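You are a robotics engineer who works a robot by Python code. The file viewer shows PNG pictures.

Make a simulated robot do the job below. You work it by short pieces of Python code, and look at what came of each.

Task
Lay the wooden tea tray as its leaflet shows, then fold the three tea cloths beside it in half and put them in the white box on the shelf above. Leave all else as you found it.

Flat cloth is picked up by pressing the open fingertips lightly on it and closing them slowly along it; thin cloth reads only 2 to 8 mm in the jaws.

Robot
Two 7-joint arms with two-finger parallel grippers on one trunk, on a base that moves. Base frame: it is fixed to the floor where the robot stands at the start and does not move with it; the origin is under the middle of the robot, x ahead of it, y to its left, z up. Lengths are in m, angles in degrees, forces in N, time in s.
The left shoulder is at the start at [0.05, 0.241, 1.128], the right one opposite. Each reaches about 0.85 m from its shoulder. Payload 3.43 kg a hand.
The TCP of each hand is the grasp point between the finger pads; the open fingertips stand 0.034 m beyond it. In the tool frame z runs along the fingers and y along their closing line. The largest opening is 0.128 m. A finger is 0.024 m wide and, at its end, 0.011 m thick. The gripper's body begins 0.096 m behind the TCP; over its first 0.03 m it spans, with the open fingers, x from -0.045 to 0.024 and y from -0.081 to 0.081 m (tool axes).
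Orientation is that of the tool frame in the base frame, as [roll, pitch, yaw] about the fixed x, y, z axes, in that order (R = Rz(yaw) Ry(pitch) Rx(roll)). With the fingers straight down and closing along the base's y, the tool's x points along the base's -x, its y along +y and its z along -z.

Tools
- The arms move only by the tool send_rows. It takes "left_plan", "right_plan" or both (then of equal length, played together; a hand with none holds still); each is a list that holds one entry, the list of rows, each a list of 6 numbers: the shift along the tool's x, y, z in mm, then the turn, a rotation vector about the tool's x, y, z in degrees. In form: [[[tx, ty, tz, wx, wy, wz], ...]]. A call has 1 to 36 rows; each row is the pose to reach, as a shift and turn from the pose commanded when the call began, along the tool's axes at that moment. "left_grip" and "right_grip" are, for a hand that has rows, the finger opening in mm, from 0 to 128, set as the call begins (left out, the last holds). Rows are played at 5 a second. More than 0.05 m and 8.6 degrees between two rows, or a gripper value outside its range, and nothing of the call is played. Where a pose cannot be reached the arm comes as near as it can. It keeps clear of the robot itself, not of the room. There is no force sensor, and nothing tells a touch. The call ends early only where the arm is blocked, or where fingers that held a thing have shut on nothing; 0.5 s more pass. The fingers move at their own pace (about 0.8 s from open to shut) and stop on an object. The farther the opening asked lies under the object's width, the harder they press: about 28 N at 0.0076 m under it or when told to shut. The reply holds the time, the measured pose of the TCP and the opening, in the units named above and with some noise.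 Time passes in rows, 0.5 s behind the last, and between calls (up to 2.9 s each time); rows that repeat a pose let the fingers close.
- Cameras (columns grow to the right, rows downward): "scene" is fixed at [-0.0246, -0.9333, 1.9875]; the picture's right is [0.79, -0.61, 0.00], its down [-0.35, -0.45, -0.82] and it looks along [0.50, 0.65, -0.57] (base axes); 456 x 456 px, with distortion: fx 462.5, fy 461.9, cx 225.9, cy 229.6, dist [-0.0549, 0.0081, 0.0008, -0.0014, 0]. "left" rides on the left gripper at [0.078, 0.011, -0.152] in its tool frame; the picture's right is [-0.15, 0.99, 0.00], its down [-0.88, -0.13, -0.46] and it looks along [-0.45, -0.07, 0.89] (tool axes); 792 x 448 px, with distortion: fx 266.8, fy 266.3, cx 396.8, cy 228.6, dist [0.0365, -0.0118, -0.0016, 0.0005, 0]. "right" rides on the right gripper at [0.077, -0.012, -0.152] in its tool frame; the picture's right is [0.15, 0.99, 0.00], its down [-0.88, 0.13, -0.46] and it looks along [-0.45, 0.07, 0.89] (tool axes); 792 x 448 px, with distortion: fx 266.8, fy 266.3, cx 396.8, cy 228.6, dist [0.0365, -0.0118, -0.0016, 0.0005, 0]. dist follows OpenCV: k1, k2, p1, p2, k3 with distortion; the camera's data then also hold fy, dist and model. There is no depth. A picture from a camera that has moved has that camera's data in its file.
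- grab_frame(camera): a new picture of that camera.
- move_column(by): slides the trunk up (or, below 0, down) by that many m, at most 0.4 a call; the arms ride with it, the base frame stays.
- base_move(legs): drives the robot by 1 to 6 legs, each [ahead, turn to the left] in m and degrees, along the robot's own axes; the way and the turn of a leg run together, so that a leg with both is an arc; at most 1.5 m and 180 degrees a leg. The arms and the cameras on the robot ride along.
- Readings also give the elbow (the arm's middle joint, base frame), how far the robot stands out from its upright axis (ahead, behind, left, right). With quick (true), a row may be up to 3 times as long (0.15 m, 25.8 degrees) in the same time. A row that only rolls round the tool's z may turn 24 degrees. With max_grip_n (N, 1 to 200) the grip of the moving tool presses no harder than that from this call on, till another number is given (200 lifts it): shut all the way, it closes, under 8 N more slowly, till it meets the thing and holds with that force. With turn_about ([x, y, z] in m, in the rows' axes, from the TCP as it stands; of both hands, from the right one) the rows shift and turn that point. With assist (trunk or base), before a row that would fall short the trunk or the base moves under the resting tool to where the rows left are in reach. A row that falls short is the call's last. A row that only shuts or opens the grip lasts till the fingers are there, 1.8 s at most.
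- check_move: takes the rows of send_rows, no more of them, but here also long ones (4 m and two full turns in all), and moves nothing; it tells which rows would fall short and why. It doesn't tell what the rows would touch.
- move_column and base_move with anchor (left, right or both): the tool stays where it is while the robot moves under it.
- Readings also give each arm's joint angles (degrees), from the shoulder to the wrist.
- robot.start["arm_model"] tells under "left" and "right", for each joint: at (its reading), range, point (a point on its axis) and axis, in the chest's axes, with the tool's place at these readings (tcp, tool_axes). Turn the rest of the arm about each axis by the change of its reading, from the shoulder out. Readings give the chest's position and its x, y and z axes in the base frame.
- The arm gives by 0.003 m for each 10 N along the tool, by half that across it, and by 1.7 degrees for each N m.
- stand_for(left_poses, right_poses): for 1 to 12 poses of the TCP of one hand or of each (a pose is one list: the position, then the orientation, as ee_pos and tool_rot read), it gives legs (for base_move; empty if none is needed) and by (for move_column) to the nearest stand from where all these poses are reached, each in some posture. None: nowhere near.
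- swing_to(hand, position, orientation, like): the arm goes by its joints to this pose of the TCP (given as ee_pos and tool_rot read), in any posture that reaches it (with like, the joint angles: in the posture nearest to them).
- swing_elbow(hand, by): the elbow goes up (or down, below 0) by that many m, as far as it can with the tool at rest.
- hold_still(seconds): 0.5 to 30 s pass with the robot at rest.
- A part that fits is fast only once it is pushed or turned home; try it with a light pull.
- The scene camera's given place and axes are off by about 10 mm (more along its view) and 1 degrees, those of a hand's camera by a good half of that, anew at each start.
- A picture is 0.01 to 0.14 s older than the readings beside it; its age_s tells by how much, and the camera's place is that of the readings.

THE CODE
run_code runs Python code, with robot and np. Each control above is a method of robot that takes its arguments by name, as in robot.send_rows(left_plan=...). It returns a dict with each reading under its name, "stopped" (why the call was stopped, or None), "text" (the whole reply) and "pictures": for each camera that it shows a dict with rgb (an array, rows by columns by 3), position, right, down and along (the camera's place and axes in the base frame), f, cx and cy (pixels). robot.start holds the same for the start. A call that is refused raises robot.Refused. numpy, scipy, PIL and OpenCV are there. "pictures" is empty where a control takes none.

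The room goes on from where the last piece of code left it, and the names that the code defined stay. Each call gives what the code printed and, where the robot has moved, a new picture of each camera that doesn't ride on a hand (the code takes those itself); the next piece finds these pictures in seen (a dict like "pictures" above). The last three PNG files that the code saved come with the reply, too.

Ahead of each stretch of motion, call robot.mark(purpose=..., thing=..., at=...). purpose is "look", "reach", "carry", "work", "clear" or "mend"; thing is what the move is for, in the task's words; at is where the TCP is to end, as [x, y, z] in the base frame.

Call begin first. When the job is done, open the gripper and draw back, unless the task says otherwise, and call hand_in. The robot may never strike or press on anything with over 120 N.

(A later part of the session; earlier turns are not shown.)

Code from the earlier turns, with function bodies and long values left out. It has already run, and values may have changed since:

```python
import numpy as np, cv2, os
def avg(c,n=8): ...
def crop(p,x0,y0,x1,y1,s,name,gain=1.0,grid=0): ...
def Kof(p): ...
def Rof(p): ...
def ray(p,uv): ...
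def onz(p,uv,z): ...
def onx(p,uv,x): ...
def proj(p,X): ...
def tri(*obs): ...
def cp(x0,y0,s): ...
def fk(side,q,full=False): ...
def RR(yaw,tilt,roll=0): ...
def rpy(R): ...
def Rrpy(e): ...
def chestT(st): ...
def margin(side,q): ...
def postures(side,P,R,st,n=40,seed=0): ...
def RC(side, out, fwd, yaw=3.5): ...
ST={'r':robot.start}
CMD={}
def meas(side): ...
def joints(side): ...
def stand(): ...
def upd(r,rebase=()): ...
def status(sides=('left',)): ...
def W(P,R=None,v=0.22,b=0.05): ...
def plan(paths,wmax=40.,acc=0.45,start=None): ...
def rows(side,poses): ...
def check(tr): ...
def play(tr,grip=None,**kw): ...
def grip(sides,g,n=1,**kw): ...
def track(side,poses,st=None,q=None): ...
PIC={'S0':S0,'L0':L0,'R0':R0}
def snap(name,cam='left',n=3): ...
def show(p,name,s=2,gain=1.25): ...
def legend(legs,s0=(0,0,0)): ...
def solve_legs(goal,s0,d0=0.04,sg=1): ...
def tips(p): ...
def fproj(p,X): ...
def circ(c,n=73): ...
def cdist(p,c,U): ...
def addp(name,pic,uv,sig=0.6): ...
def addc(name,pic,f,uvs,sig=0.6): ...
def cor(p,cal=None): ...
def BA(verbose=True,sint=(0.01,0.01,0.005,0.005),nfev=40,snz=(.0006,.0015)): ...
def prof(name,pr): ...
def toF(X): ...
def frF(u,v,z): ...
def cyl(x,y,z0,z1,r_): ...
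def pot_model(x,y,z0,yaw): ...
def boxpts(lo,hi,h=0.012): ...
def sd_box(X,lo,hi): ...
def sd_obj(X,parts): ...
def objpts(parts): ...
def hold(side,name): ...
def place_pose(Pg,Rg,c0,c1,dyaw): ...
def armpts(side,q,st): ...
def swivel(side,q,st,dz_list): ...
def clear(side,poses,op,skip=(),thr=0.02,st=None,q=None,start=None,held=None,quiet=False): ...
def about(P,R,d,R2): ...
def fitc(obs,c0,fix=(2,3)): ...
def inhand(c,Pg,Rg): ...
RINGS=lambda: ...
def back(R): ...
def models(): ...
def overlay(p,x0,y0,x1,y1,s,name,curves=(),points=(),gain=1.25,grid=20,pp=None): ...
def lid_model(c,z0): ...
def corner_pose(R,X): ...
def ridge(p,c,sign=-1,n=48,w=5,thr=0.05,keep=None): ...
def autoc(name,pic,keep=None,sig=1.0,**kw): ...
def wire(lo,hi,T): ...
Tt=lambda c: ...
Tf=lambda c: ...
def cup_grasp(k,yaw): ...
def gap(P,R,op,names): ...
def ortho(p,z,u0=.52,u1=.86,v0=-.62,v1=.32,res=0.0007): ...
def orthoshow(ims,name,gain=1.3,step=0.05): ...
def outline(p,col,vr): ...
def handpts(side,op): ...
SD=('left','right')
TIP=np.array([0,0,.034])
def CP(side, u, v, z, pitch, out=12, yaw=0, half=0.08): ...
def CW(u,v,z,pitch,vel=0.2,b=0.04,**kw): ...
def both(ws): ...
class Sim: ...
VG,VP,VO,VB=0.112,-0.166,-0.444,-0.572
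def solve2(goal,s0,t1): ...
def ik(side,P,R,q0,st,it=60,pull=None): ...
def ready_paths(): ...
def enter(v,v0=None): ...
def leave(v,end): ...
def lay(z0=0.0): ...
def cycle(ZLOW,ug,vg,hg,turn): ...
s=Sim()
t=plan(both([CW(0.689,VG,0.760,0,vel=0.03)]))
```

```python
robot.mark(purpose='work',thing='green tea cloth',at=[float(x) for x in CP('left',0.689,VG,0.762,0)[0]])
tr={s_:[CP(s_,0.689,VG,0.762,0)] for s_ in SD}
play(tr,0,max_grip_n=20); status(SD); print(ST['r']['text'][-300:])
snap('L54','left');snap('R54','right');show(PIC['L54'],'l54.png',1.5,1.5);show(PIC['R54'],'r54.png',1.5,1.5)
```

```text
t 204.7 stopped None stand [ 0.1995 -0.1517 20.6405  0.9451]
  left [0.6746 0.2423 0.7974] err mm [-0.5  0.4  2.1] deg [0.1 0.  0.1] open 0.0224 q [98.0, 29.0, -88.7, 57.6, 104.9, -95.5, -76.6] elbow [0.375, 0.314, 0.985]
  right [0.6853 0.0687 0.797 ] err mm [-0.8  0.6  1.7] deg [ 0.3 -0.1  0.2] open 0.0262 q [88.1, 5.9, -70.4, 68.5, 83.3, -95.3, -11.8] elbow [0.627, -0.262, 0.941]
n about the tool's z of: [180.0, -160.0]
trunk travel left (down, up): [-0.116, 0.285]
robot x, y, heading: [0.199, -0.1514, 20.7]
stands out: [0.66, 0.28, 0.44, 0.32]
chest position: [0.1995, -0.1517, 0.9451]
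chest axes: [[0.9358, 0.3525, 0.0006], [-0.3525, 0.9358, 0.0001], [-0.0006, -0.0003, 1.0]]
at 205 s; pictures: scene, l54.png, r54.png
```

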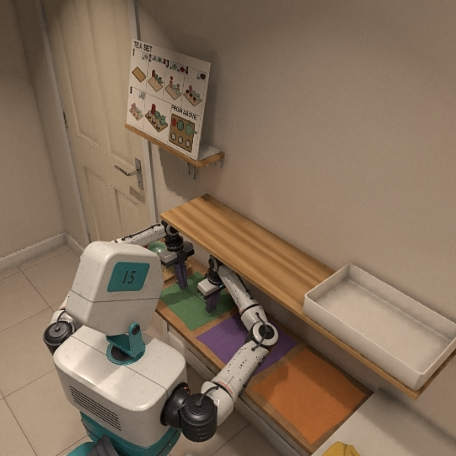

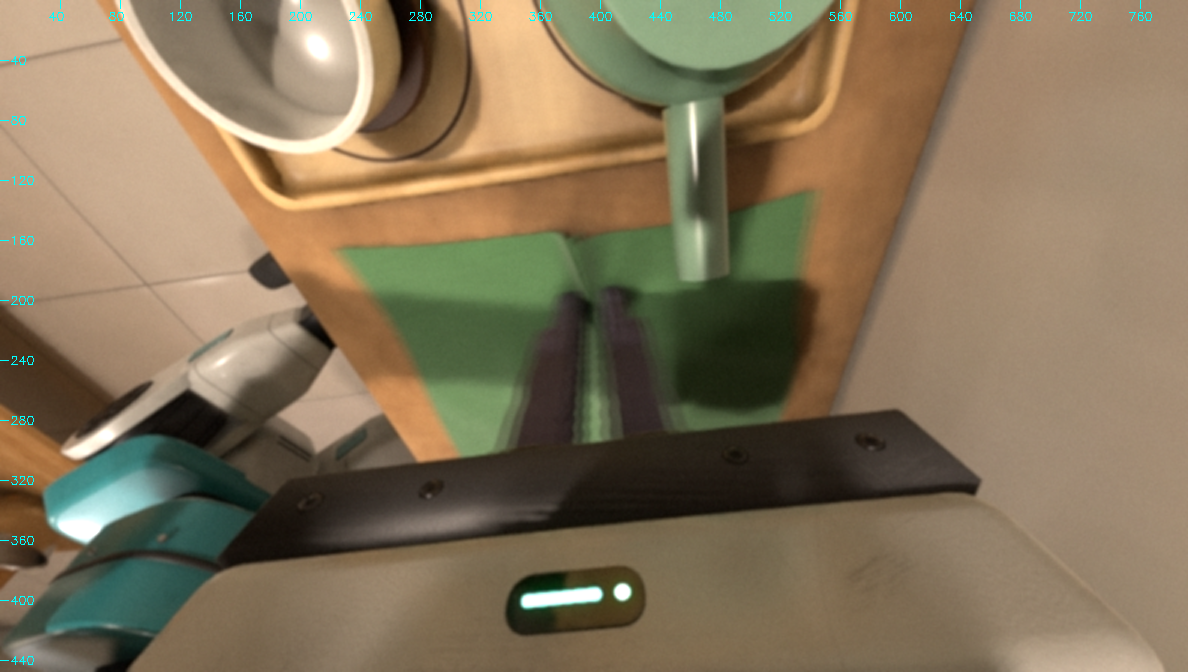

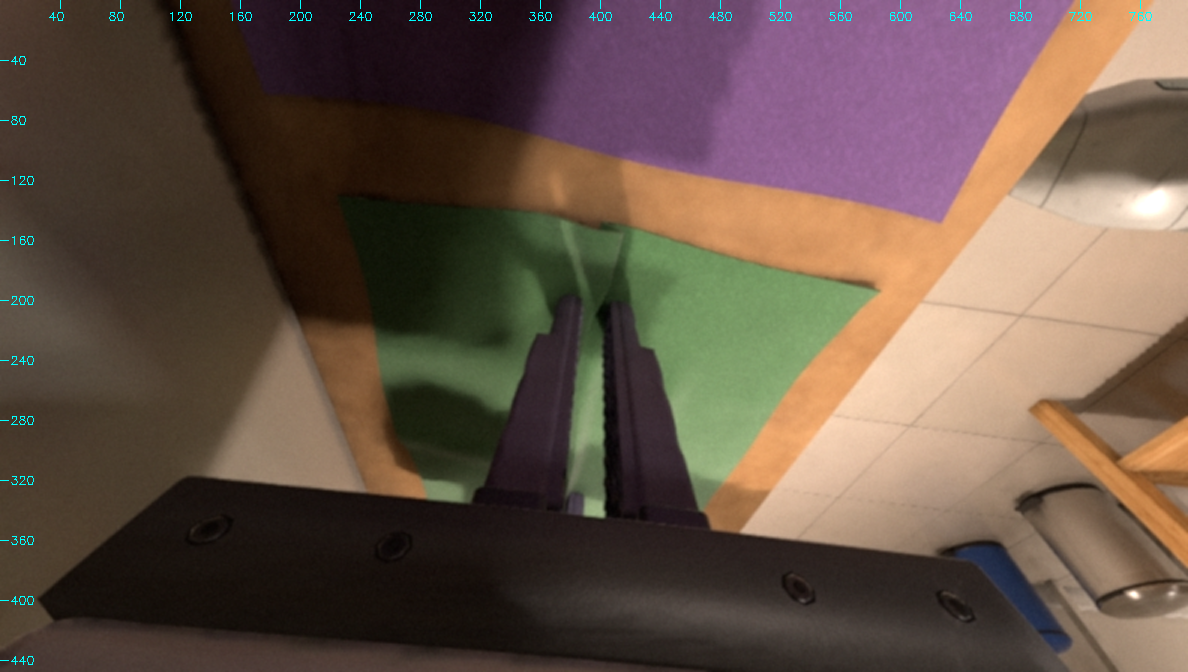

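```python
r=robot.grab_frame(camera='left'); print({k:r[k] for k in r if k in('time_s','left_opening','right_opening','left_ee_pos','right_ee_pos')})
if 'left_opening' in r: upd(r)
snap('L55','left');snap('R55','right');crop(PIC['L55'],200,100,600,320,2.5,'l55.png',1.6,20);crop(PIC['R55'],200,100,600,350,2.5,'r55.png',1.7,20)
orthoshow([ortho(PIC['L55'],0.761,v0=-.15,v1=.35),ortho(PIC['R55'],0.761,v0=-.15,v1=.35)],'o55.png')
```

```text
{}
at 205 s; pictures: l55.png, r55.png, o55.png
```

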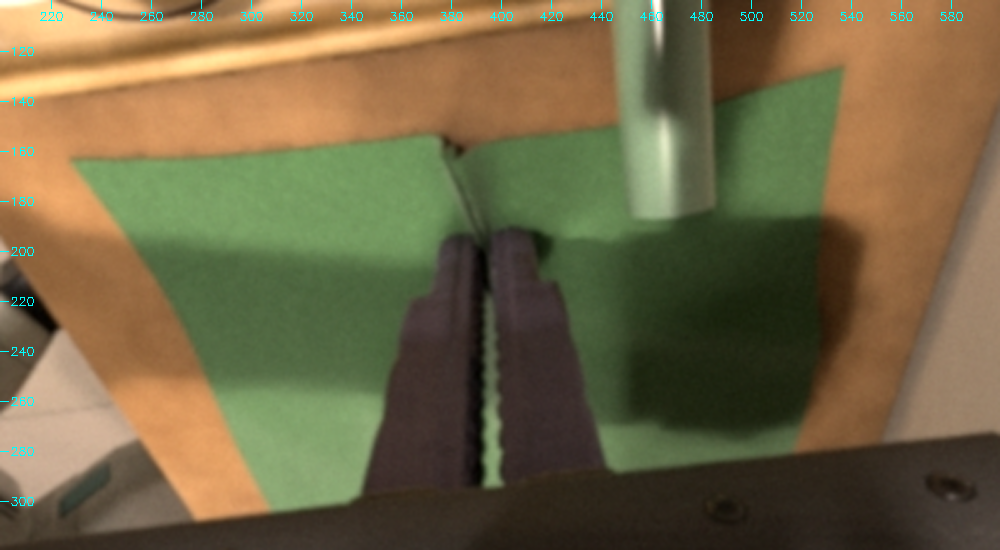

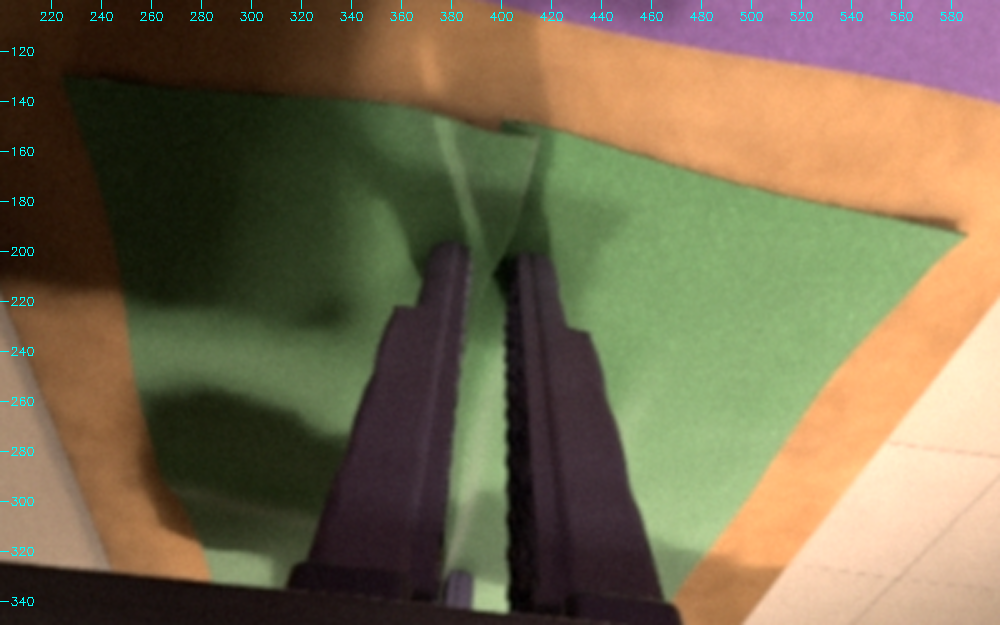

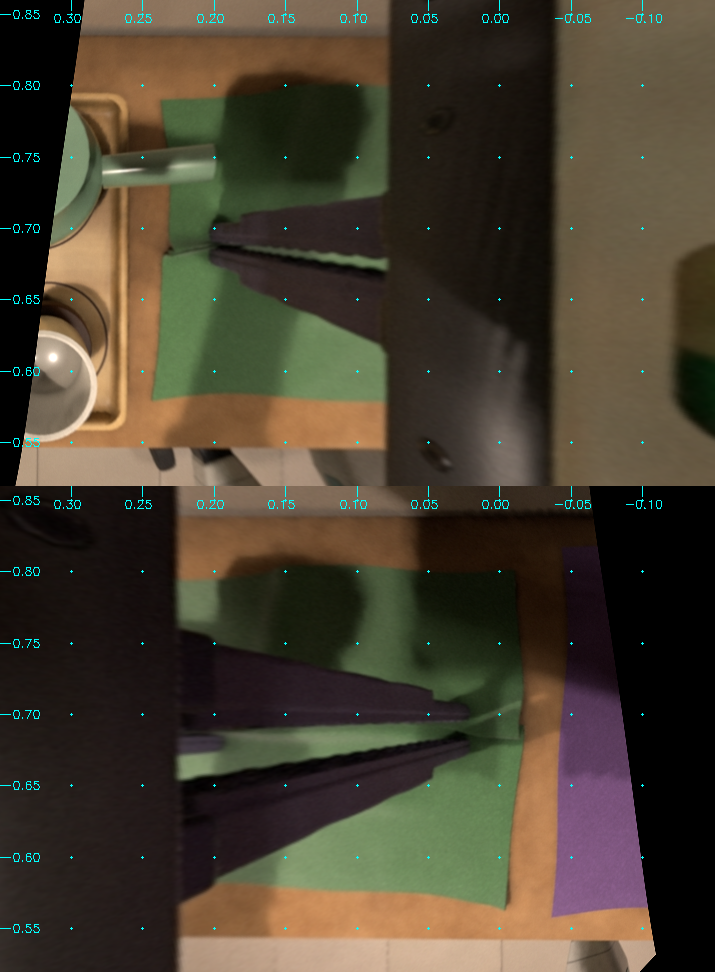

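```python
upd(robot.hold_still(seconds=0.5)); status(SD)
snap('R56','right');crop(PIC['R56'],300,120,500,350,4,'r56.png',1.9,20)
```

```text
t 205.8 stopped None stand [ 0.1996 -0.1517 20.6405  0.945 ]
  left [0.6746 0.2422 0.7974] err mm [-0.5  0.3  2.1] deg [ 0.2 -0.2  0.1] open 0.0027 q [98.0, 29.2, -88.7, 58.0, 104.7, -95.3, -76.4] elbow [0.3741, 0.315, 0.985]
  right [0.687  0.0686 0.7971] err mm [0.9 0.5 1.8] deg [ 0.  -0.2 -0.1] open 0.002 q [88.2, 5.7, -70.4, 68.1, 83.1, -95.4, -11.8] elbow [0.626, -0.262, 0.942]
at 206 s; pictures: scene, r56.png
```

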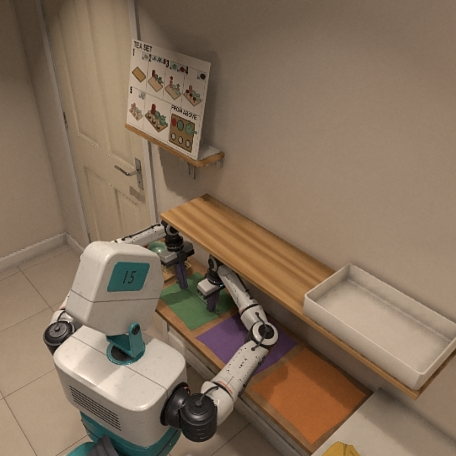

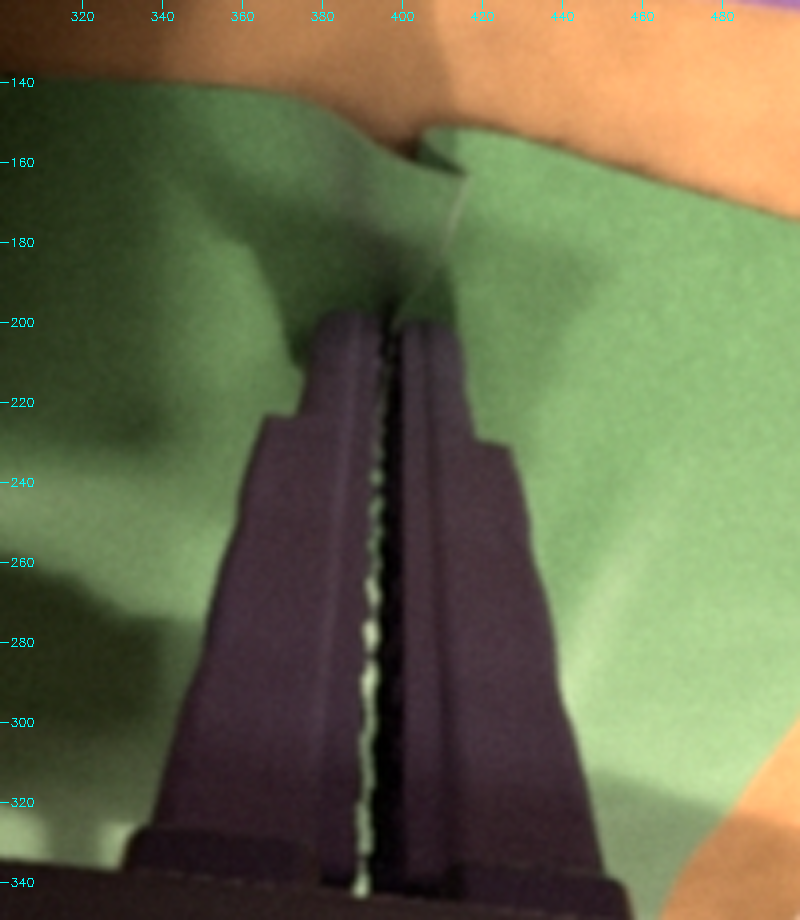

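```python
def lift_g(u=0.655,z=0.88,dv=-0.03,p=33):
    return [CW(0.689,VG,0.776,5,vel=0.06,b=0.01),CW(0.68,VG+dv*.3,0.80,27,vel=0.12,b=0.03),CW(u,VG+dv,z,p,vel=0.12)]
for kw in [dict(),dict(u=0.64,z=0.885),dict(u=0.66,z=0.885,p=36)]:
    print(kw); s=Sim(); s.arms('lift',both(lift_g(**kw)),op=0.003,skip=('board',)); s.base([[-0.18,0]],op=0.003)
    print('   ',{k:toF(s.p[k][0]).round(3) for k in SD}, toF(np.r_[s.st[:2],0]).round(3))
```

```text
{}
lift 8 err 0.0001 | l m22(j6) q[105  55 -80 105  96 -75 -58] el[0.27 0.37 1.  ] | r m16(j6) q[108  12 -79 102  75 -98  12] el[ 0.6  -0.34  1.04]
      near: relbow-shelf 4@7, rupper-shelf 9@7, rwrist6-shelf 18@2, rfore-shelf 21@7, lwrist6-shelf 22@1, lbody-shelf 27@7, rbody-shelf 27@7, lfinger-pot 29@0
base 5 err 0.0000 | l m39(j4) q[105  55 -80 105  96 -75 -58] el[0.1  0.32 1.  ] | r m18(j6) q[111  12 -83 102  78 -95  13] el[ 0.42 -0.39  1.06]
      near: rupper-shelf 28@0, relbow-shelf 31@0
    {'left': array([0.465, 0.116, 0.908]), 'right': array([ 0.465, -0.058,  0.908])} [ 0.018 -0.217  0.   ]
{'u': 0.64, 'z': 0.885}
lift 9 err 0.0001 | l m22(j6) q[106  57 -80 108  97 -76 -57] el[0.26 0.37 1.  ] | r m16(j6) q[110  11 -79 103  77 -98  14] el[ 0.6  -0.33  1.05]
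      near: rupper-shelf 2@8, relbow-shelf 4@8, rwrist6-shelf 18@2, lwrist6-shelf 22@1, rfore-shelf 23@8, lfinger-pot 28@0, lbody-shelf 35@8, rbody-shelf 35@8
base 5 err 0.0000 | l m36(j4) q[106  57 -80 108  97 -76 -57] el[0.09 0.32 1.  ] | r m18(j6) q[113  11 -83 103  80 -95  15] el[ 0.42 -0.39  1.07]
      near: rupper-shelf 25@0, relbow-shelf 28@0
    {'left': array([0.45 , 0.116, 0.913]), 'right': array([ 0.45 , -0.058,  0.913])} [ 0.018 -0.217  0.   ]
{'u': 0.66, 'z': 0.885, 'p': 36}
lift 9 err 0.0001 | l m21(j6) q[105  56 -80 107  95 -73 -57] el[0.27 0.37 1.  ] | r m17(j6) q[109  12 -80 103  73 -98  12] el[ 0.6  -0.34  1.05]
      near: relbow-shelf 5@8, rupper-shelf 5@8, rwrist6-shelf 18@2, rfore-shelf 22@8, lwrist6-shelf 23@1, lfinger-pot 28@0, lbody-shelf 29@8, rbody-shelf 29@8
base 5 err 0.0000 | l m37(j4) q[105  56 -80 107  95 -73 -57] el[0.09 0.32 1.  ] | r m18(j6) q[112  12 -84 103  76 -95  13] el[ 0.42 -0.39  1.06]
      near: rupper-shelf 26@0, relbow-shelf 29@0
    {'left': array([0.468, 0.116, 0.912]), 'right': array([ 0.468, -0.058,  0.912])} [ 0.018 -0.217  0.   ]
at 206 s; pictures: none, as the robot has not moved
```

```python
def lift_g(u=0.655,z=0.88,dv=-0.03,p=33,yaw=0,out=12):
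    return [CW(0.689,VG,0.776,5,vel=0.06,b=0.01),CW(0.68,VG+dv*.3,0.80,27,vel=0.12,b=0.03),CW(u,VG+dv,z,p,vel=0.12,yaw=yaw,out=out)]
for kw in [dict(u=.67,z=.875,p=33,dv=-.015),dict(u=.68,z=.875,p=40,dv=-.015),dict(u=.69,z=.878,p=45,dv=-.015),dict(u=.68,z=.878,p=40,dv=-.015,out=20),dict(u=.66,z=.878,p=36,dv=-.015,out=22),dict(u=.66,z=.878,p=36,dv=-.015,yaw=-10),dict(u=.66,z=.878,p=36,dv=-.015,yaw=10)]:
    print(kw); s=Sim(); s.arms('lift',both(lift_g(**kw)),op=0.003,skip=('board',))
```

```text
{'u': 0.67, 'z': 0.875, 'p': 33, 'dv': -0.015}
lift 8 err 0.0001 | l m22(j6) q[104  55 -81 101  96 -74 -62] el[0.28 0.37 1.  ] | r m18(j6) q[106  10 -79  98  73 -97   9] el[ 0.6  -0.32  1.03]
      near: relbow-shelf 5@7, rupper-shelf 16@7, rwrist6-shelf 18@2, rfore-shelf 22@7, lwrist6-shelf 22@1, lbody-shelf 27@7, rbody-shelf 27@7, lfinger-pot 28@0
{'u': 0.68, 'z': 0.875, 'p': 40, 'dv': -0.015}
lift 8 err 0.0001 | l m22(j6) q[102  58 -81 106  91 -67 -60] el[0.26 0.37 0.99] | r m18(j6) q[106   9 -82 101  66 -97  11] el[ 0.6  -0.32  1.03]
      near: relbow-shelf 13@7, rupper-shelf 15@7, rwrist6-shelf 18@2, lwrist6-shelf 22@1, lfinger-pot 28@0, rfore-shelf 30@7
{'u': 0.69, 'z': 0.878, 'p': 45, 'dv': -0.015}
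lift 8 err 0.0002 | l m22(j6) q[101  60 -81 109  87 -61 -59] el[0.25 0.38 0.98] | r m18(j6) q[107   9 -84 103  62 -97  13] el[ 0.6  -0.32  1.04]
      near: rupper-shelf 14@7, relbow-shelf 16@7, rwrist6-shelf 18@2, lwrist6-shelf 22@1, lfinger-pot 28@0, rfore-shelf 32@1
{'u': 0.68, 'z': 0.878, 'p': 40, 'dv': -0.015, 'out': 20}
lift 8 err 0.0001 | l m22(j6) q[ 99  60 -78 101 101 -64 -71] el[0.25 0.38 0.98] | r m20(j6) q[102  16 -78 108  62 -93   9] el[ 0.61 -0.35  1.01]
      near: rwrist6-shelf 18@2, lwrist6-shelf 22@1, relbow-shelf 23@7, lfinger-pot 28@0, rfore-shelf 32@1, rbody-shelf 34@7, lbody-shelf 34@7
{'u': 0.66, 'z': 0.878, 'p': 36, 'dv': -0.015, 'out': 22}
lift 8 err 0.0001 | l m22(j6) q[ 99  61 -77 101 105 -69 -72] el[0.25 0.38 0.98] | r m20(j6) q[101  16 -75 110  66 -93  10] el[ 0.61 -0.36  1.01]
      near: rwrist6-shelf 18@2, lwrist6-shelf 22@1, relbow-shelf 23@7, lfinger-pot 29@0, rfore-shelf 32@1, lbody-shelf 34@7, rbody-shelf 34@7
{'u': 0.66, 'z': 0.878, 'p': 36, 'dv': -0.015, 'yaw': -10}
lift 8 err 0.0002 | l m22(j6) q[102  56 -79  98 101 -72 -76] el[0.27 0.37 0.99] | r m13(j6) q[ 112    3  -84   97   75 -101   24] el[ 0.58 -0.29  1.06]
      near: rupper-shelf 5@7, relbow-shelf 8@7, rwrist6-shelf 18@2, lwrist6-shelf 22@1, lbody-shelf 28@7, lfinger-pot 29@0, rfore-shelf 32@1
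{'u': 0.66, 'z': 0.878, 'p': 36, 'dv': -0.015, 'yaw': 10}
lift 9 err 0.0001 | l m21(j6) q[107  59 -82 113  88 -74 -44] el[0.25 0.37 1.  ] | r m20(j6) q[103  14 -77 102  70 -94   0] el[ 0.61 -0.35  1.02]
      near: relbow-shelf 10@8, rwrist6-shelf 19@2, lwrist6-shelf 23@1, rupper-shelf 27@8, rfore-shelf 27@8, rbody-shelf 28@8, lfinger-pot 28@0
at 206 s; pictures: none, as the robot has not moved
```

```python
s=Sim(); t=s.arms('lift',both(lift_g(u=.68,z=.88,p=40,dv=-.015,out=19)),op=0.003,skip=('board',)); check(t)
robot.mark(purpose='work',thing='green tea cloth',at=[float(x) for x in t['left'][-1][0]])
play(t,max_grip_n=200); status(SD)
snap('L57','left');snap('R57','right');show(PIC['L57'],'l57.png',1.5,1.5);show(PIC['R57'],'r57.png',1.5,1.5)
snap('S57','scene');crop(PIC['S57'],130,220,330,400,5,'s57.png',1.3,20)
```

```text
lift 8 err 0.0001 | l m22(j6) q[ 99  60 -78 102 100 -65 -70] el[0.25 0.38 0.98] | r m20(j6) q[102  15 -78 107  63 -94  10] el[ 0.61 -0.35  1.01]
      near: rwrist6-shelf 18@2, relbow-shelf 20@7, lwrist6-shelf 22@1, lfinger-pot 29@0, rupper-shelf 31@7, rfore-shelf 32@1, lbody-shelf 32@7, rbody-shelf 32@7
check: every row is in reach
t 207.8 stopped None stand [ 0.1998 -0.1516 20.6405  0.9493]
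  left [0.646  0.2289 0.9046] err mm [-0.2 -0.2 -0. ] deg [ 0.2 -0.  -0. ] open 0.0027 q [98.5, 59.7, -77.6, 102.4, 99.1, -64.7, -69.5] elbow [0.23, 0.393, 0.979]
  right [0.6569 0.0475 0.9049] err mm [-0.8  0.2  0.3] deg [-0.1 -0.2  0.2] open 0.0019 q [99.0, 14.1, -75.2, 107.7, 59.9, -96.3, 8.4] elbow [0.633, -0.306, 1.002]
at 210 s; pictures: scene, l57.png, r57.png, s57.png
```

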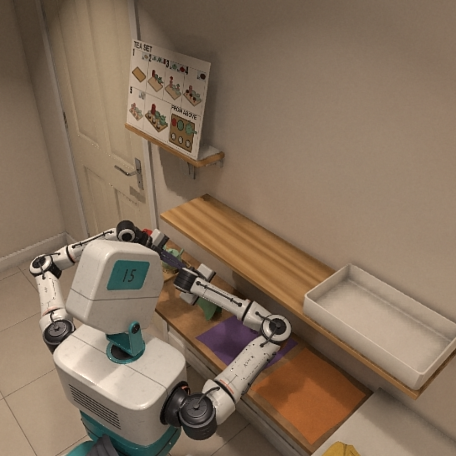

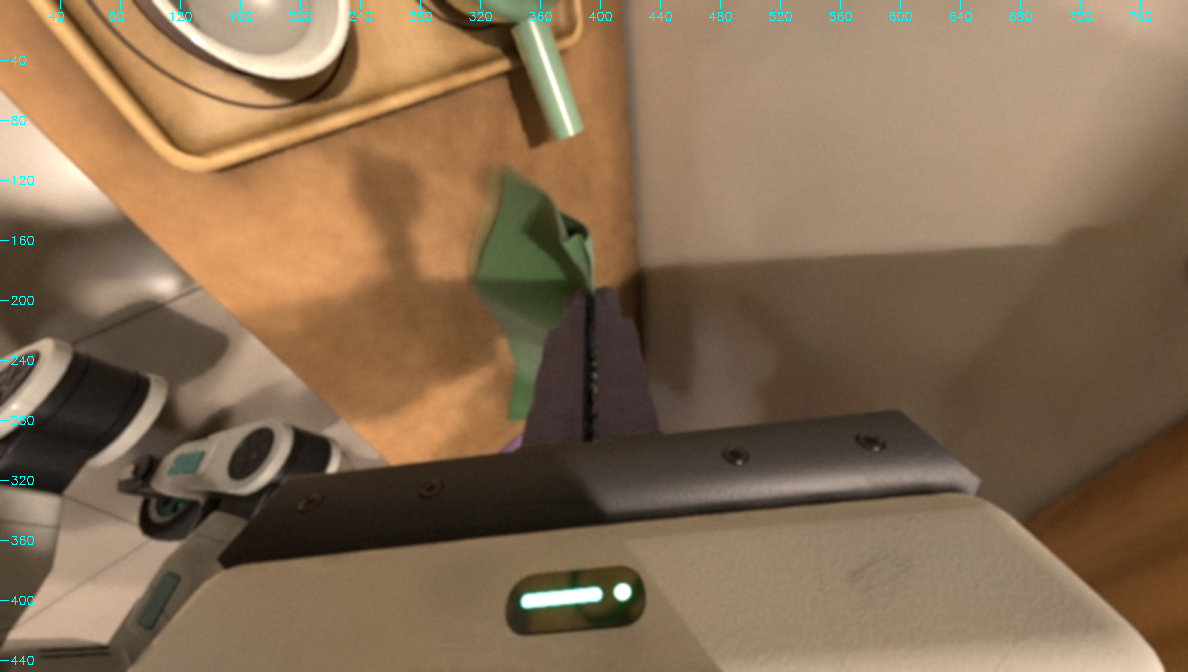

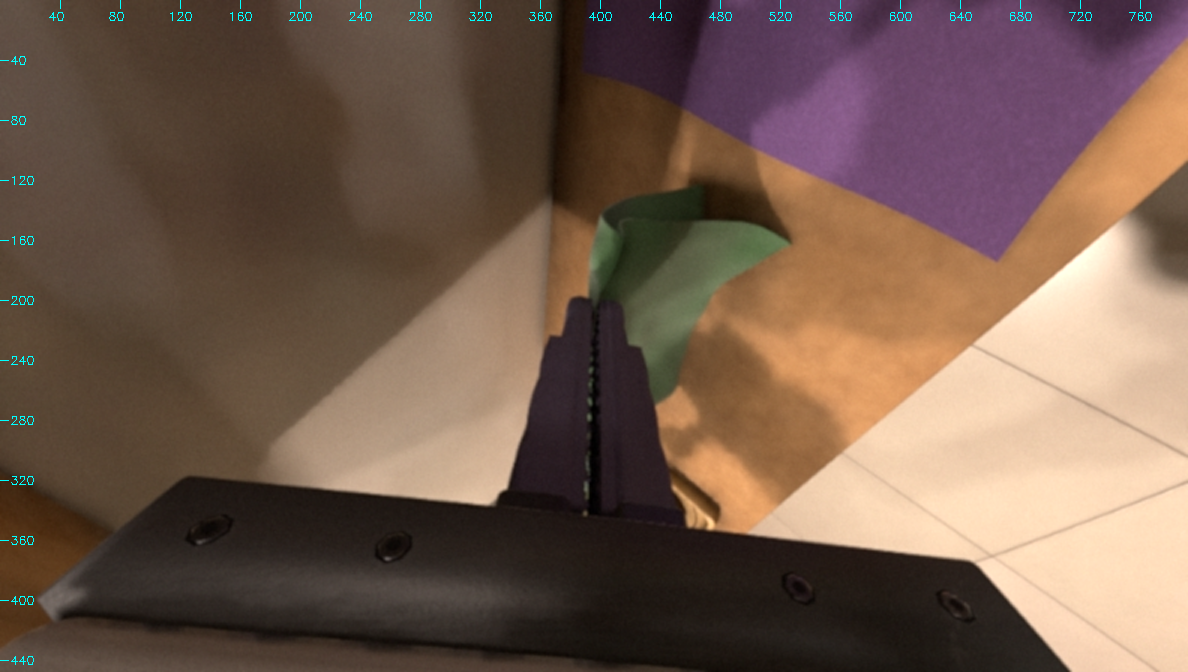

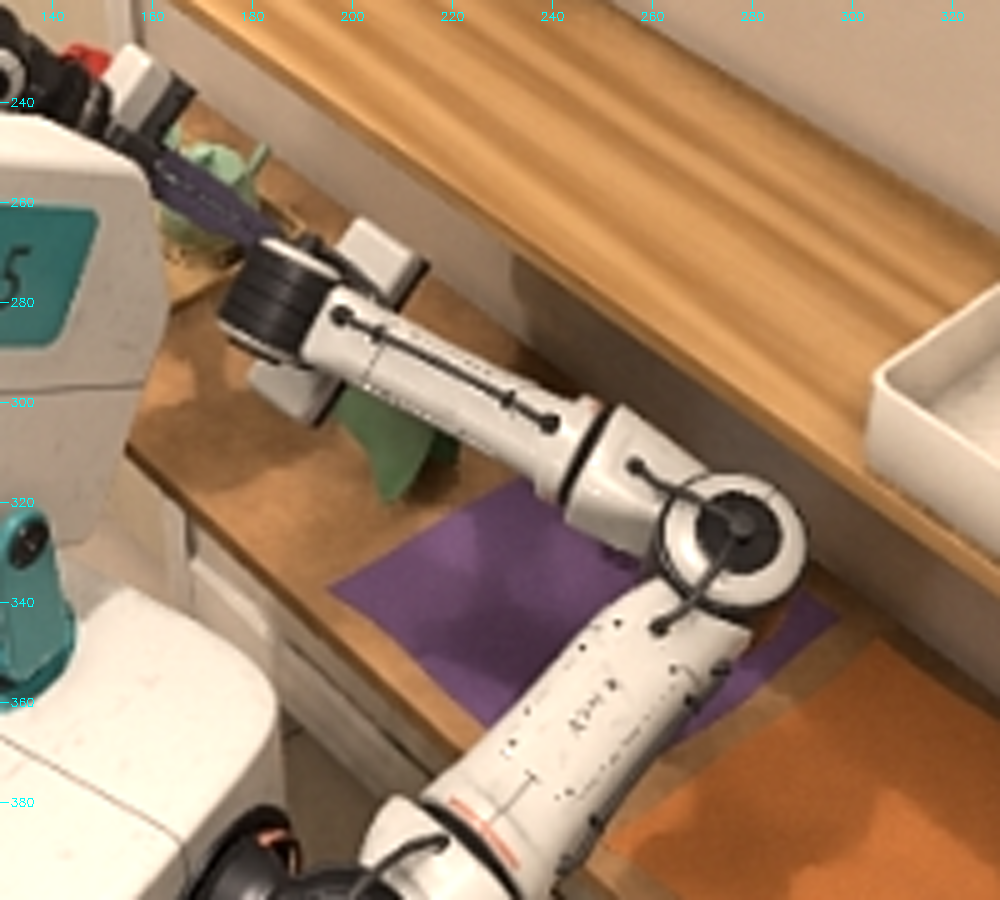

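```python
snap('L58','left');snap('R58','right');snap('S58','scene',5)
crop(PIC['L58'],290,90,450,300,5,'l58.png',1.9,20);crop(PIC['R58'],370,100,560,290,5,'r58.png',1.9,20)
print(tri((cor(PIC['R58']),(528,162)),(cor(PIC['S58']),(208,320))))
X=tri((cor(PIC['R58']),(528,162)),(cor(PIC['S58']),(208,320)))[0]; print(toF(X))
X=tri((cor(PIC['R58']),(468,125)),(cor(PIC['S58']),(220,312)))[0]; print(toF(X))
X=tri((cor(PIC['R58']),(528,162)),(cor(PIC['L58']),(339,279))); print(toF(X[0]),X[1])
```

```text
(array([0.6355, 0.0237, 0.7823]), [array([ 0. , -3.4]), array([-0.7, -0.3])])
[ 0.6358 -0.0163  0.7823]
[ 0.6903 -0.0223  0.7889]
[ 0.6404 -0.0037  0.7612] [array([-2.2, -0.8]), array([-1.2,  0.7])]
at 210 s; pictures: l58.png, r58.png
```

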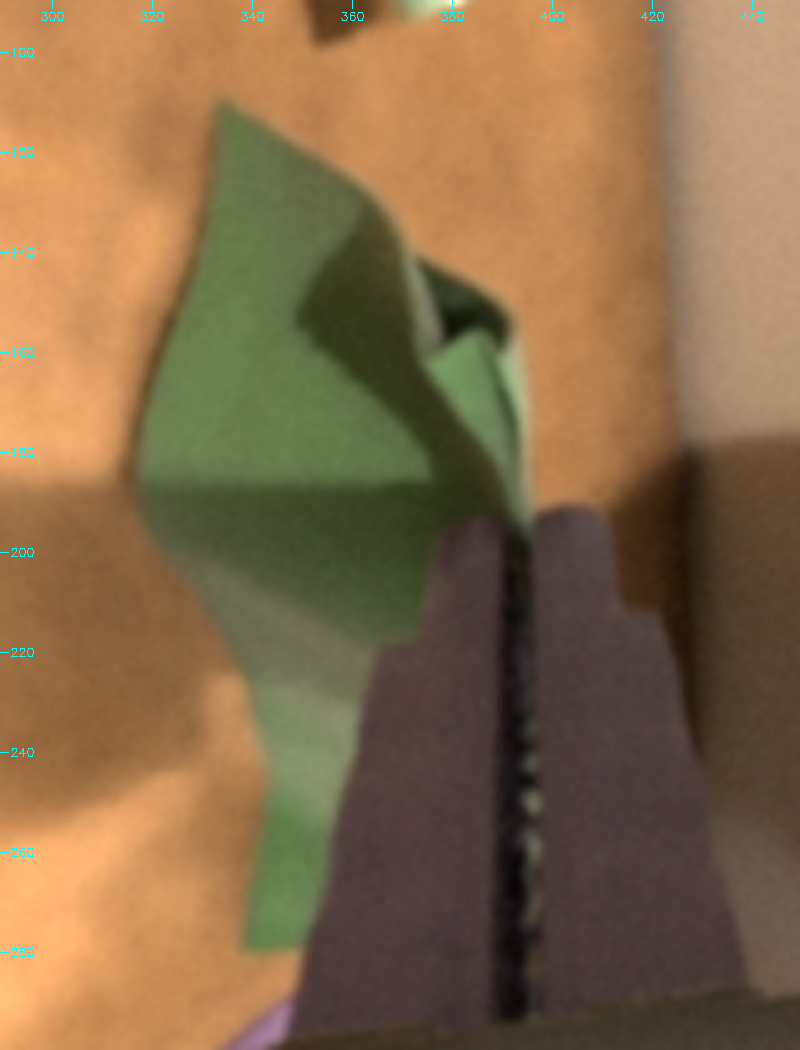

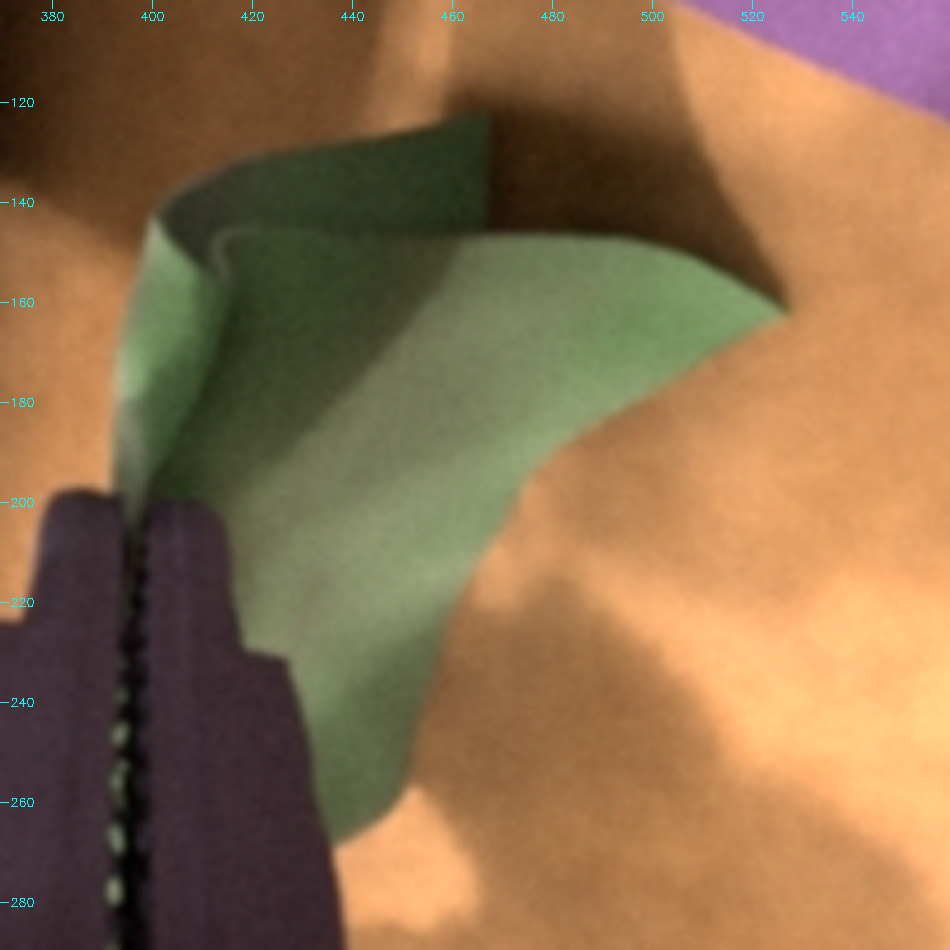

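```python
p=cor(PIC['R52'])
for n_,uv in [('stool foot',(690,270)),('bin foot',(685,335)),('blue',(630,370))]: print(n_,onz(p,uv,0).round(2))
GOAL=np.r_[frF(0.18,-0.325,0)[:2],-0.4]
def relpose(P,R,st_from,st_to):
    M=chestT(st_to)@np.linalg.inv(chestT(st_from)); return M[:3,:3]@P+M[:3,3],M[:3,:3]@R
s=Sim(); s.base([[-0.18,3]],op=0.003); s.column(0.275,op=0.003)
stF=np.r_[GOAL,s.st[3]]
carry={k:relpose(*CP(k,0.60,-0.42,1.325,36),stF,s.st) for k in SD}
print({k:toF(carry[k][0]).round(3) for k in SD})
s.arms('up',{k:[W(*carry[k],v=0.2)] for k in SD},op=0.003)
L=solve_legs(GOAL,s.st[:3],0.04); print(L)
s.base(L,op=0.003)
s.arms('lay',both(lay()[1:]),op=0.003)
```

```text
stool foot [-0.81  0.63  0.  ]
bin foot [-1.25  1.11  0.  ]
blue [-1.28  1.58  0.  ]
base 5 err 0.0000 | l m42(j4) q[ 98  60 -78 102  99 -65 -70] el[0.06 0.32 0.98] | r m19(j6) q[101  15 -78 108  62 -94  10] el[ 0.45 -0.38  1.01]
column 10 err 0.0000 | l m42(j4) q[ 98  60 -78 102  99 -65 -70] el[0.06 0.32 1.25] | r m21(j6) q[103  15 -79 108  63 -93  10] el[ 0.45 -0.39  1.3 ]
{'left': array([ 0.388, -0.065,  1.352]), 'right': array([ 0.459, -0.224,  1.352])}
up 10 err 0.0002 | l m20(j6) q[135  22 -76 101 102 -95  -6] el[0.14 0.19 1.43] | r m15(j6) q[ 124   46  -65  108  103 -100  -28] el[ 0.39 -0.56  1.36]
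[[0.04, -62.79959021409842], [0.11910554155703272, 0.0], [0.04, 38.7590488863553]]
base 15 err 0.0000 | l m20(j6) q[138  23 -80 101 105 -92  -7] el[0.45 0.   1.44] | r m16(j6) q[133  48 -76 108 108 -94 -29] el[ 0.36 -0.8   1.38]
lay 20 err 0.0002 | l m12(j2) q[114  -4 -92  70  95 -79 -13] el[ 0.52 -0.15  1.35] | r m21(j6) q[109  61 -87  95 101 -85 -60] el[ 0.35 -0.84  1.28]
      near: lfinger-shelf 14@19, rfinger-shelf 14@19, rfinger-boxF 22@19, lfinger-boxF 22@19, lfinger-wall 28@9, rfinger-wall 28@9
at 210 s; pictures: none, as the robot has not moved
```

```python
robot.mark(purpose='carry',thing='green tea cloth',at=[float(x) for x in CP('left',0.70,VB,1.14,22)[0]])
r=upd(robot.base_move(legs=[[-0.18,3]]),SD); status(SD)
ok=r['stopped'] is None and toF(np.array(r['right_elbow']))[0]<0.50 and min(r['left_opening'],r['right_opening'])>0.001
print(ok)
if ok:
    r=upd(robot.move_column(by=0.275),SD); status(SD)
snap('L59','left');snap('R59','right');show(PIC['L59'],'l59.png',1.5,1.4);show(PIC['R59'],'r59.png',1.5,1.4)
```

```text
t 211.6 stopped None stand [ 0.0337 -0.2183 23.3092  0.9493]
  left [0.4616 0.1829 0.9046] err mm [0. 0. 0.] deg [0. 0. 0.] open 0.0027 q [98.5, 59.7, -77.6, 102.3, 99.2, -64.8, -69.6] elbow [0.039, 0.327, 0.979]
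  right [0.4811 0.0021 0.9048] err mm [0. 0. 0.] deg [0. 0. 0.] open 0.0019 q [99.0, 14.0, -75.2, 107.5, 60.0, -96.3, 8.3] elbow [0.474, -0.352, 1.002]
True
t 215.7 stopped None stand [ 0.0331 -0.2185 23.3092  1.224 ]
  left [0.4607 0.1823 1.1785] err mm [0. 0. 0.] deg [0. 0. 0.] open 0.0027 q [98.3, 59.8, -77.4, 102.5, 99.0, -64.8, -69.5] elbow [0.038, 0.327, 1.253]
  right [0.4806 0.0018 1.1795] err mm [0. 0. 0.] deg [0. 0. 0.] open 0.0019 q [99.1, 14.0, -75.3, 107.5, 60.1, -96.3, 8.3] elbow [0.473, -0.353, 1.277]
at 216 s; pictures: scene, l59.png, r59.png
```

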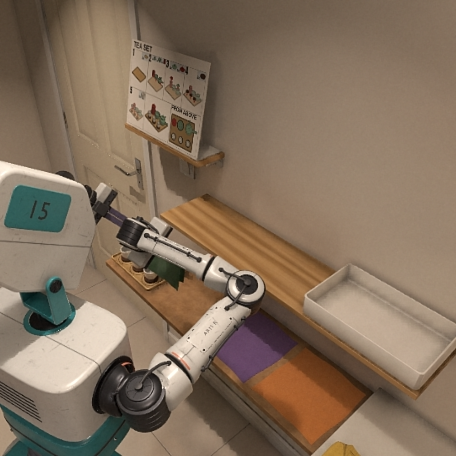

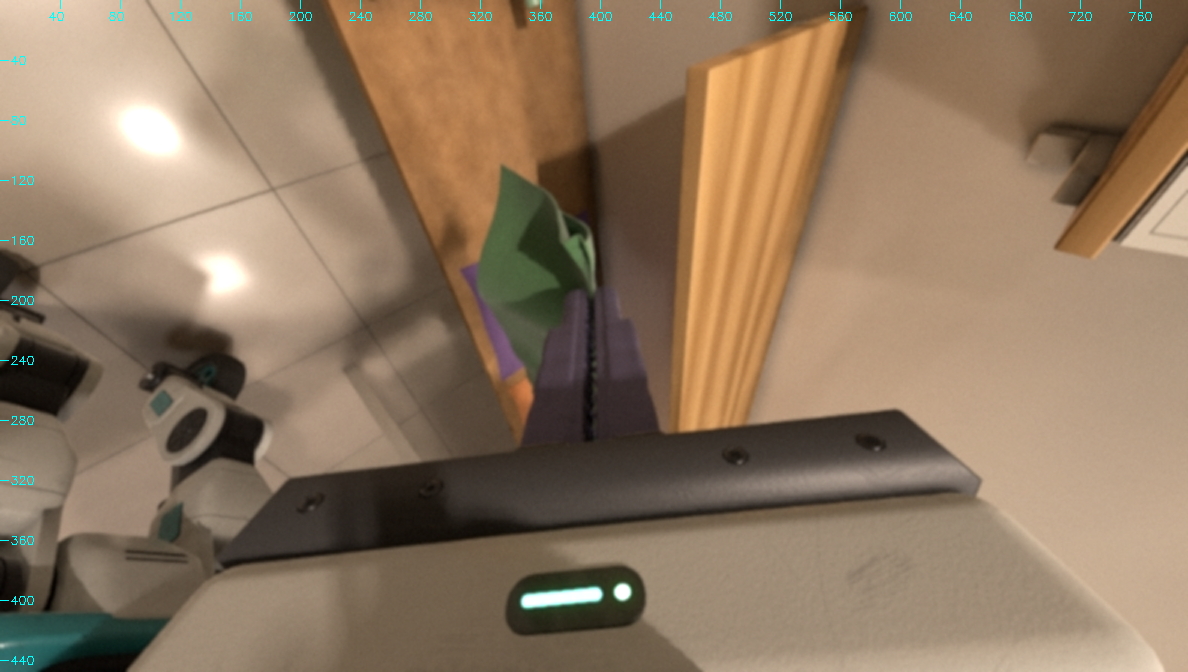

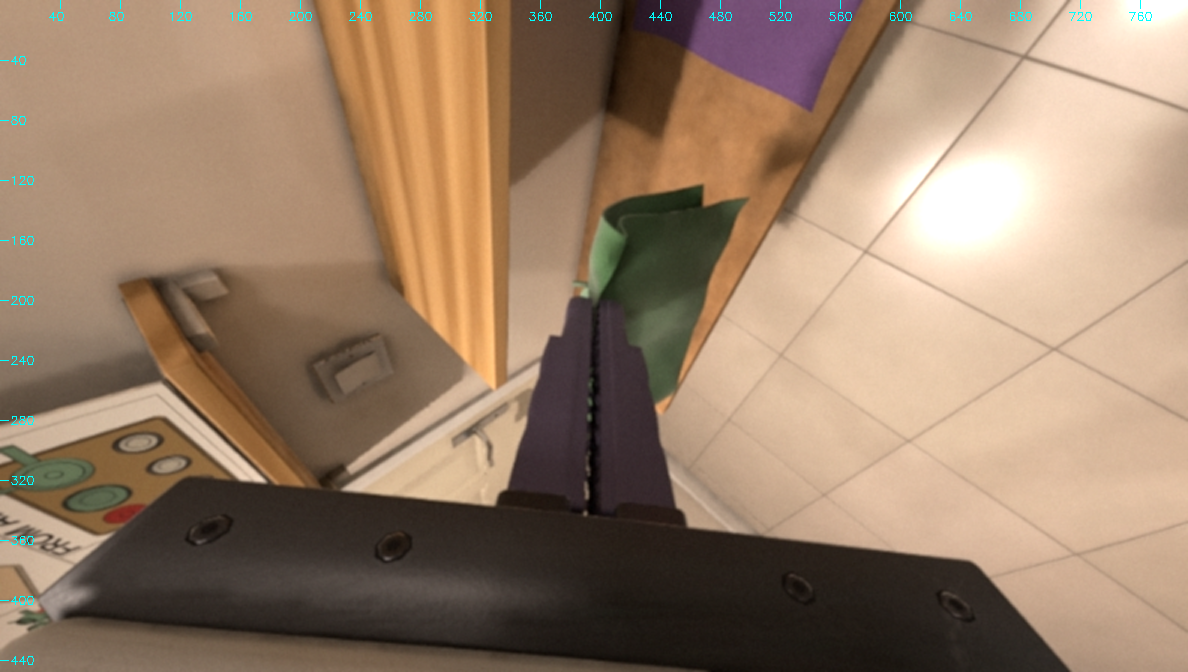

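```python
print(list(PIC))
col=np.array([[-0.0246,-0.9333,z] for z in np.linspace(0,1.9,20)])
hits=[]
for n_,p in PIC.items():
    if p.get('cam','scene')=='scene': continue
    pp=cor(p); c=(col-pp['position'])@Rof(pp); U=fproj(pp,col)
    ok=(c[:,2]>0.05)&(np.hypot(c[:,0],c[:,1])<1.7*c[:,2])&(U[:,0]>0)&(U[:,0]<792)&(U[:,1]>0)&(U[:,1]<290)
    if ok.any(): hits.append((n_,int(ok.sum()),col[ok][:,2].min().round(1),col[ok][:,2].max().round(1)))
print(hits)
if hits:
    best=sorted(hits,key=lambda h:-h[1])[:2]
    for i,h in enumerate(best): overlay(PIC[h[0]],0,0,792,448,1.5,f'h{i}.png',[col],[],1.4,40)
```

```text
['S0', 'L0', 'R0', 'S1', 'L1', 'R1', 'L2', 'S2', 'L3', 'S3', 'R3', 'L4', 'L5', 'L6', 'L7', 'S7', 'L8', 'L9', 'S9', 'L10', 'L11', 'L12', 'L13', 'L14', 'L15', 'L16', 'L17', 'L18', 'L19', 'L20', 'L21', 'L22', 'S22', 'L23', 'L24', 'S24', 'L25', 'L26', 'L27', 'L28', 'L29', 'L30', 'L31', 'L32', 'L33', 'L34', 'L35', 'L36', 'S36', 'L37', 'L38', 'L39', 'L40', 'L41', 'L42', 'L43', 'L44', 'L45', 'L46', 'L47', 'L48', 'L49', 'R49', 'S50', 'L50', 'R50', 'L51', 'R51', 'L52', 'R52', 'L53', 'R53', 'L54', 'R54', 'L55', 'R55', 'R56', 'L57', 'R57', 'S57', 'L58', 'R58', 'S58', 'L59', 'R59']
[('L0', 2, np.float64(0.0), np.float64(0.1)), ('L1', 3, np.float64(0.0), np.float64(0.2)), ('L43', 2, np.float64(0.2), np.float64(0.3))]
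at 216 s; pictures: h0.png, h1.png
```

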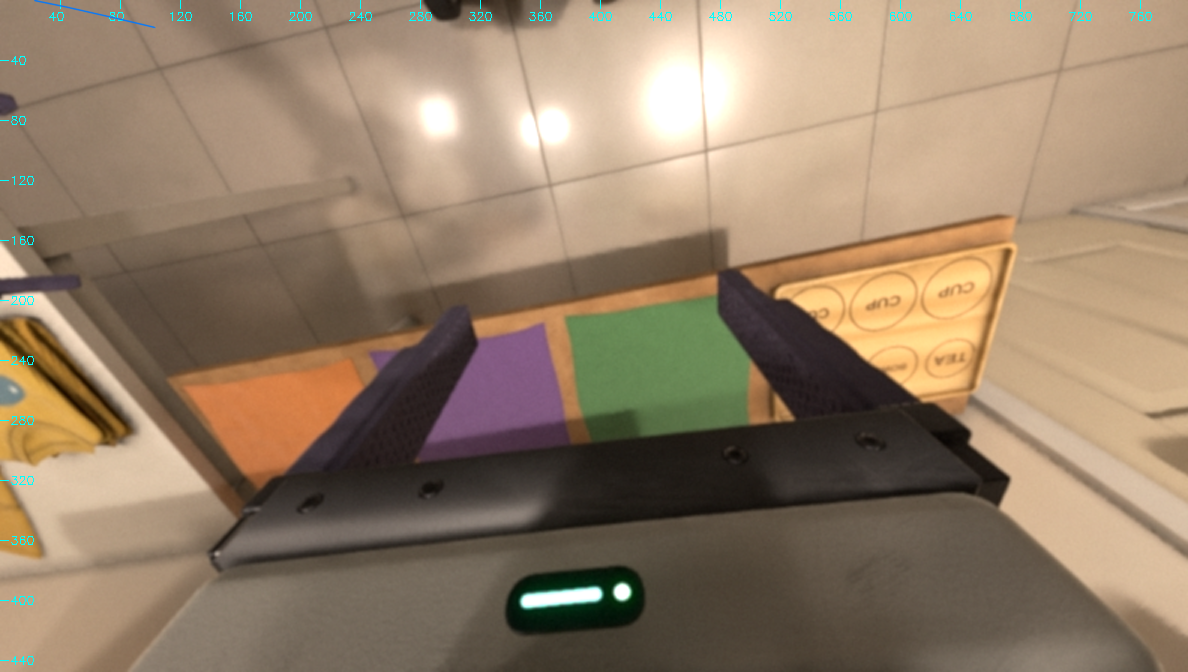

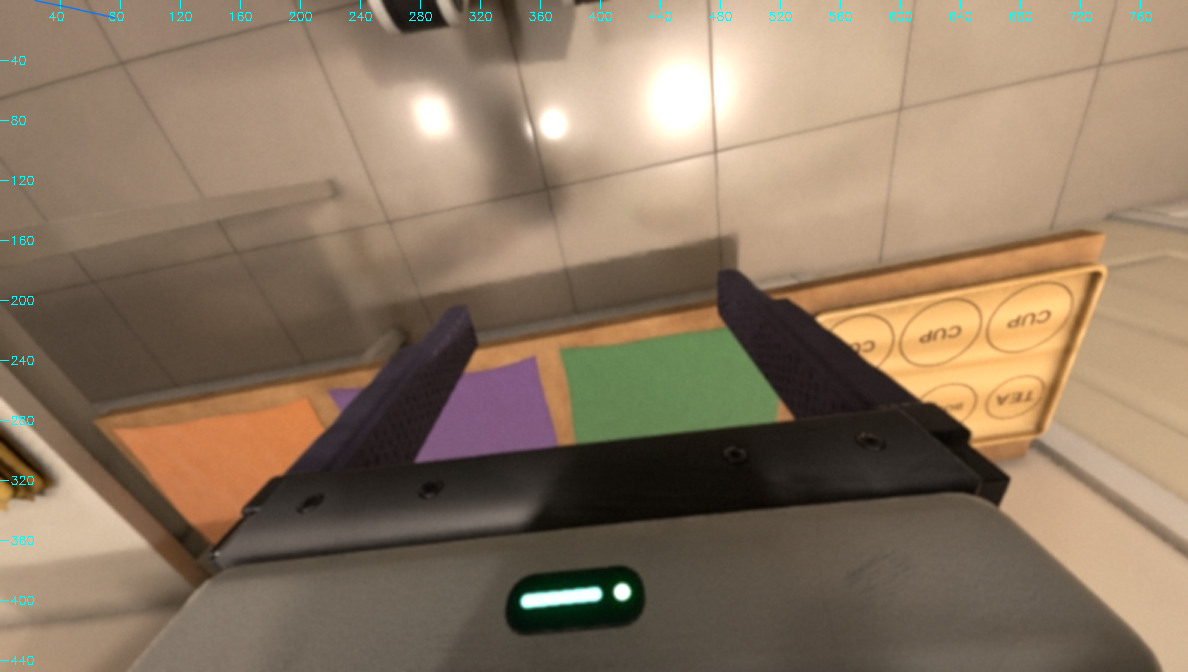

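```python
s=Sim(); stF=np.r_[GOAL,s.st[3]]
carry={k:relpose(*CP(k,0.62,-0.40,1.325,36),stF,s.st) for k in SD}
t=s.arms('up',{k:[W(*carry[k],v=0.2)] for k in SD},op=0.003); check(t)
L=solve_legs(GOAL,s.st[:3],0.02); print(L); s.base(L,op=0.003)
print([round(np.linalg.norm((t['left'][i][0]+t['left'][i][1]@TIP)-(t['right'][i][0]+t['right'][i][1]@TIP)),4) for i in range(len(t['left']))])
r=play(t); status(SD)
```

```text
up 9 err 0.0001 | l m20(j6) q[133  26 -77 100 101 -95 -10] el[0.14 0.2  1.42] | r m14(j6) q[ 122   41  -64  105  100 -100  -27] el[ 0.4  -0.54  1.36]
check: every row is in reach
[[0.02, -57.28504486717636], [0.1555854549307524, 0.0], [0.02, 33.575863758471165]]
base 15 err 0.0000 | l m20(j6) q[136  26 -80 100 103 -92 -10] el[0.45 0.02 1.43] | r m16(j6) q[130  43 -75 105 105 -94 -29] el[ 0.38 -0.78  1.38]
[np.float64(0.1592), np.float64(0.1583), np.float64(0.1573), np.float64(0.1568), np.float64(0.1569), np.float64(0.1574), np.float64(0.1586), np.float64(0.1596), np.float64(0.16)]
t 219.0 stopped None stand [ 0.0331 -0.2185 23.3092  1.2241]
  left [ 0.4024 -0.0139  1.3535] err mm [1.2 1.  1.6] deg [0.2 0.1 0. ] open 0.0026 q [132.1, 25.3, -75.5, 99.9, 100.2, -96.4, -10.0] elbow [0.132, 0.212, 1.421]
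  right [ 0.4818 -0.168   1.3526] err mm [0.8 1.6 0.7] deg [-0.1  0.   0.1] open 0.0019 q [119.3, 39.3, -61.1, 104.3, 98.1, -102.6, -27.2] elbow [0.443, -0.504, 1.355]
at 219 s; pictures: scene
```

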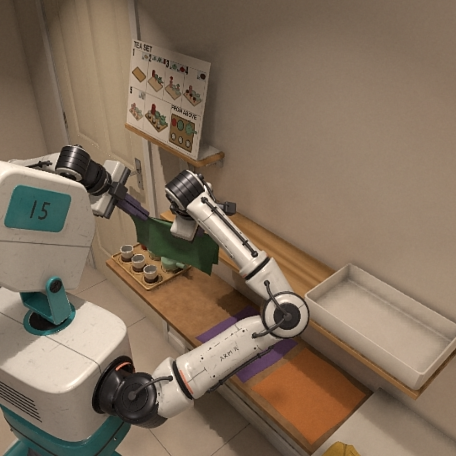

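```python
L=solve_legs(GOAL,stand()[:3],0.02); print(L)
r=upd(robot.base_move(legs=L),SD); status(SD); print(toF(np.r_[stand()[:2],0]))
for k in SD: print(k,toF(CMD[k][0]+CMD[k][1]@TIP).round(4))
snap('L60','left');snap('R60','right');snap('S60','scene');show(PIC['L60'],'l60.png',1.5,1.2);show(PIC['R60'],'r60.png',1.5,1.2);crop(PIC['S60'],200,130,456,420,3.5,'s60.png',1.2,20)
```

```text
[[0.02, -57.28504486717636], [0.1555854549307524, 0.0], [0.02, 33.575863758471165]]
t 225.4 stopped None stand [ 0.2007 -0.3164 -1.1116  1.2241]
  left [ 0.6219 -0.2825  1.3531] err mm [0. 0. 0.] deg [0. 0. 0.] open 0.0027 q [131.9, 25.3, -75.4, 99.8, 100.2, -96.5, -10.0] elbow [0.469, 0.034, 1.421]
  right [ 0.63   -0.4564  1.3521] err mm [0. 0. 0.] deg [0. 0. 0.] open 0.0019 q [119.1, 39.4, -60.9, 104.3, 98.2, -102.6, -27.3] elbow [0.456, -0.746, 1.354]
[ 0.1804 -0.3284  0.    ]
left [ 0.6224 -0.3282  1.3262]
right [ 0.6196 -0.4882  1.3251]
at 226 s; pictures: scene, l60.png, r60.png, s60.png
```

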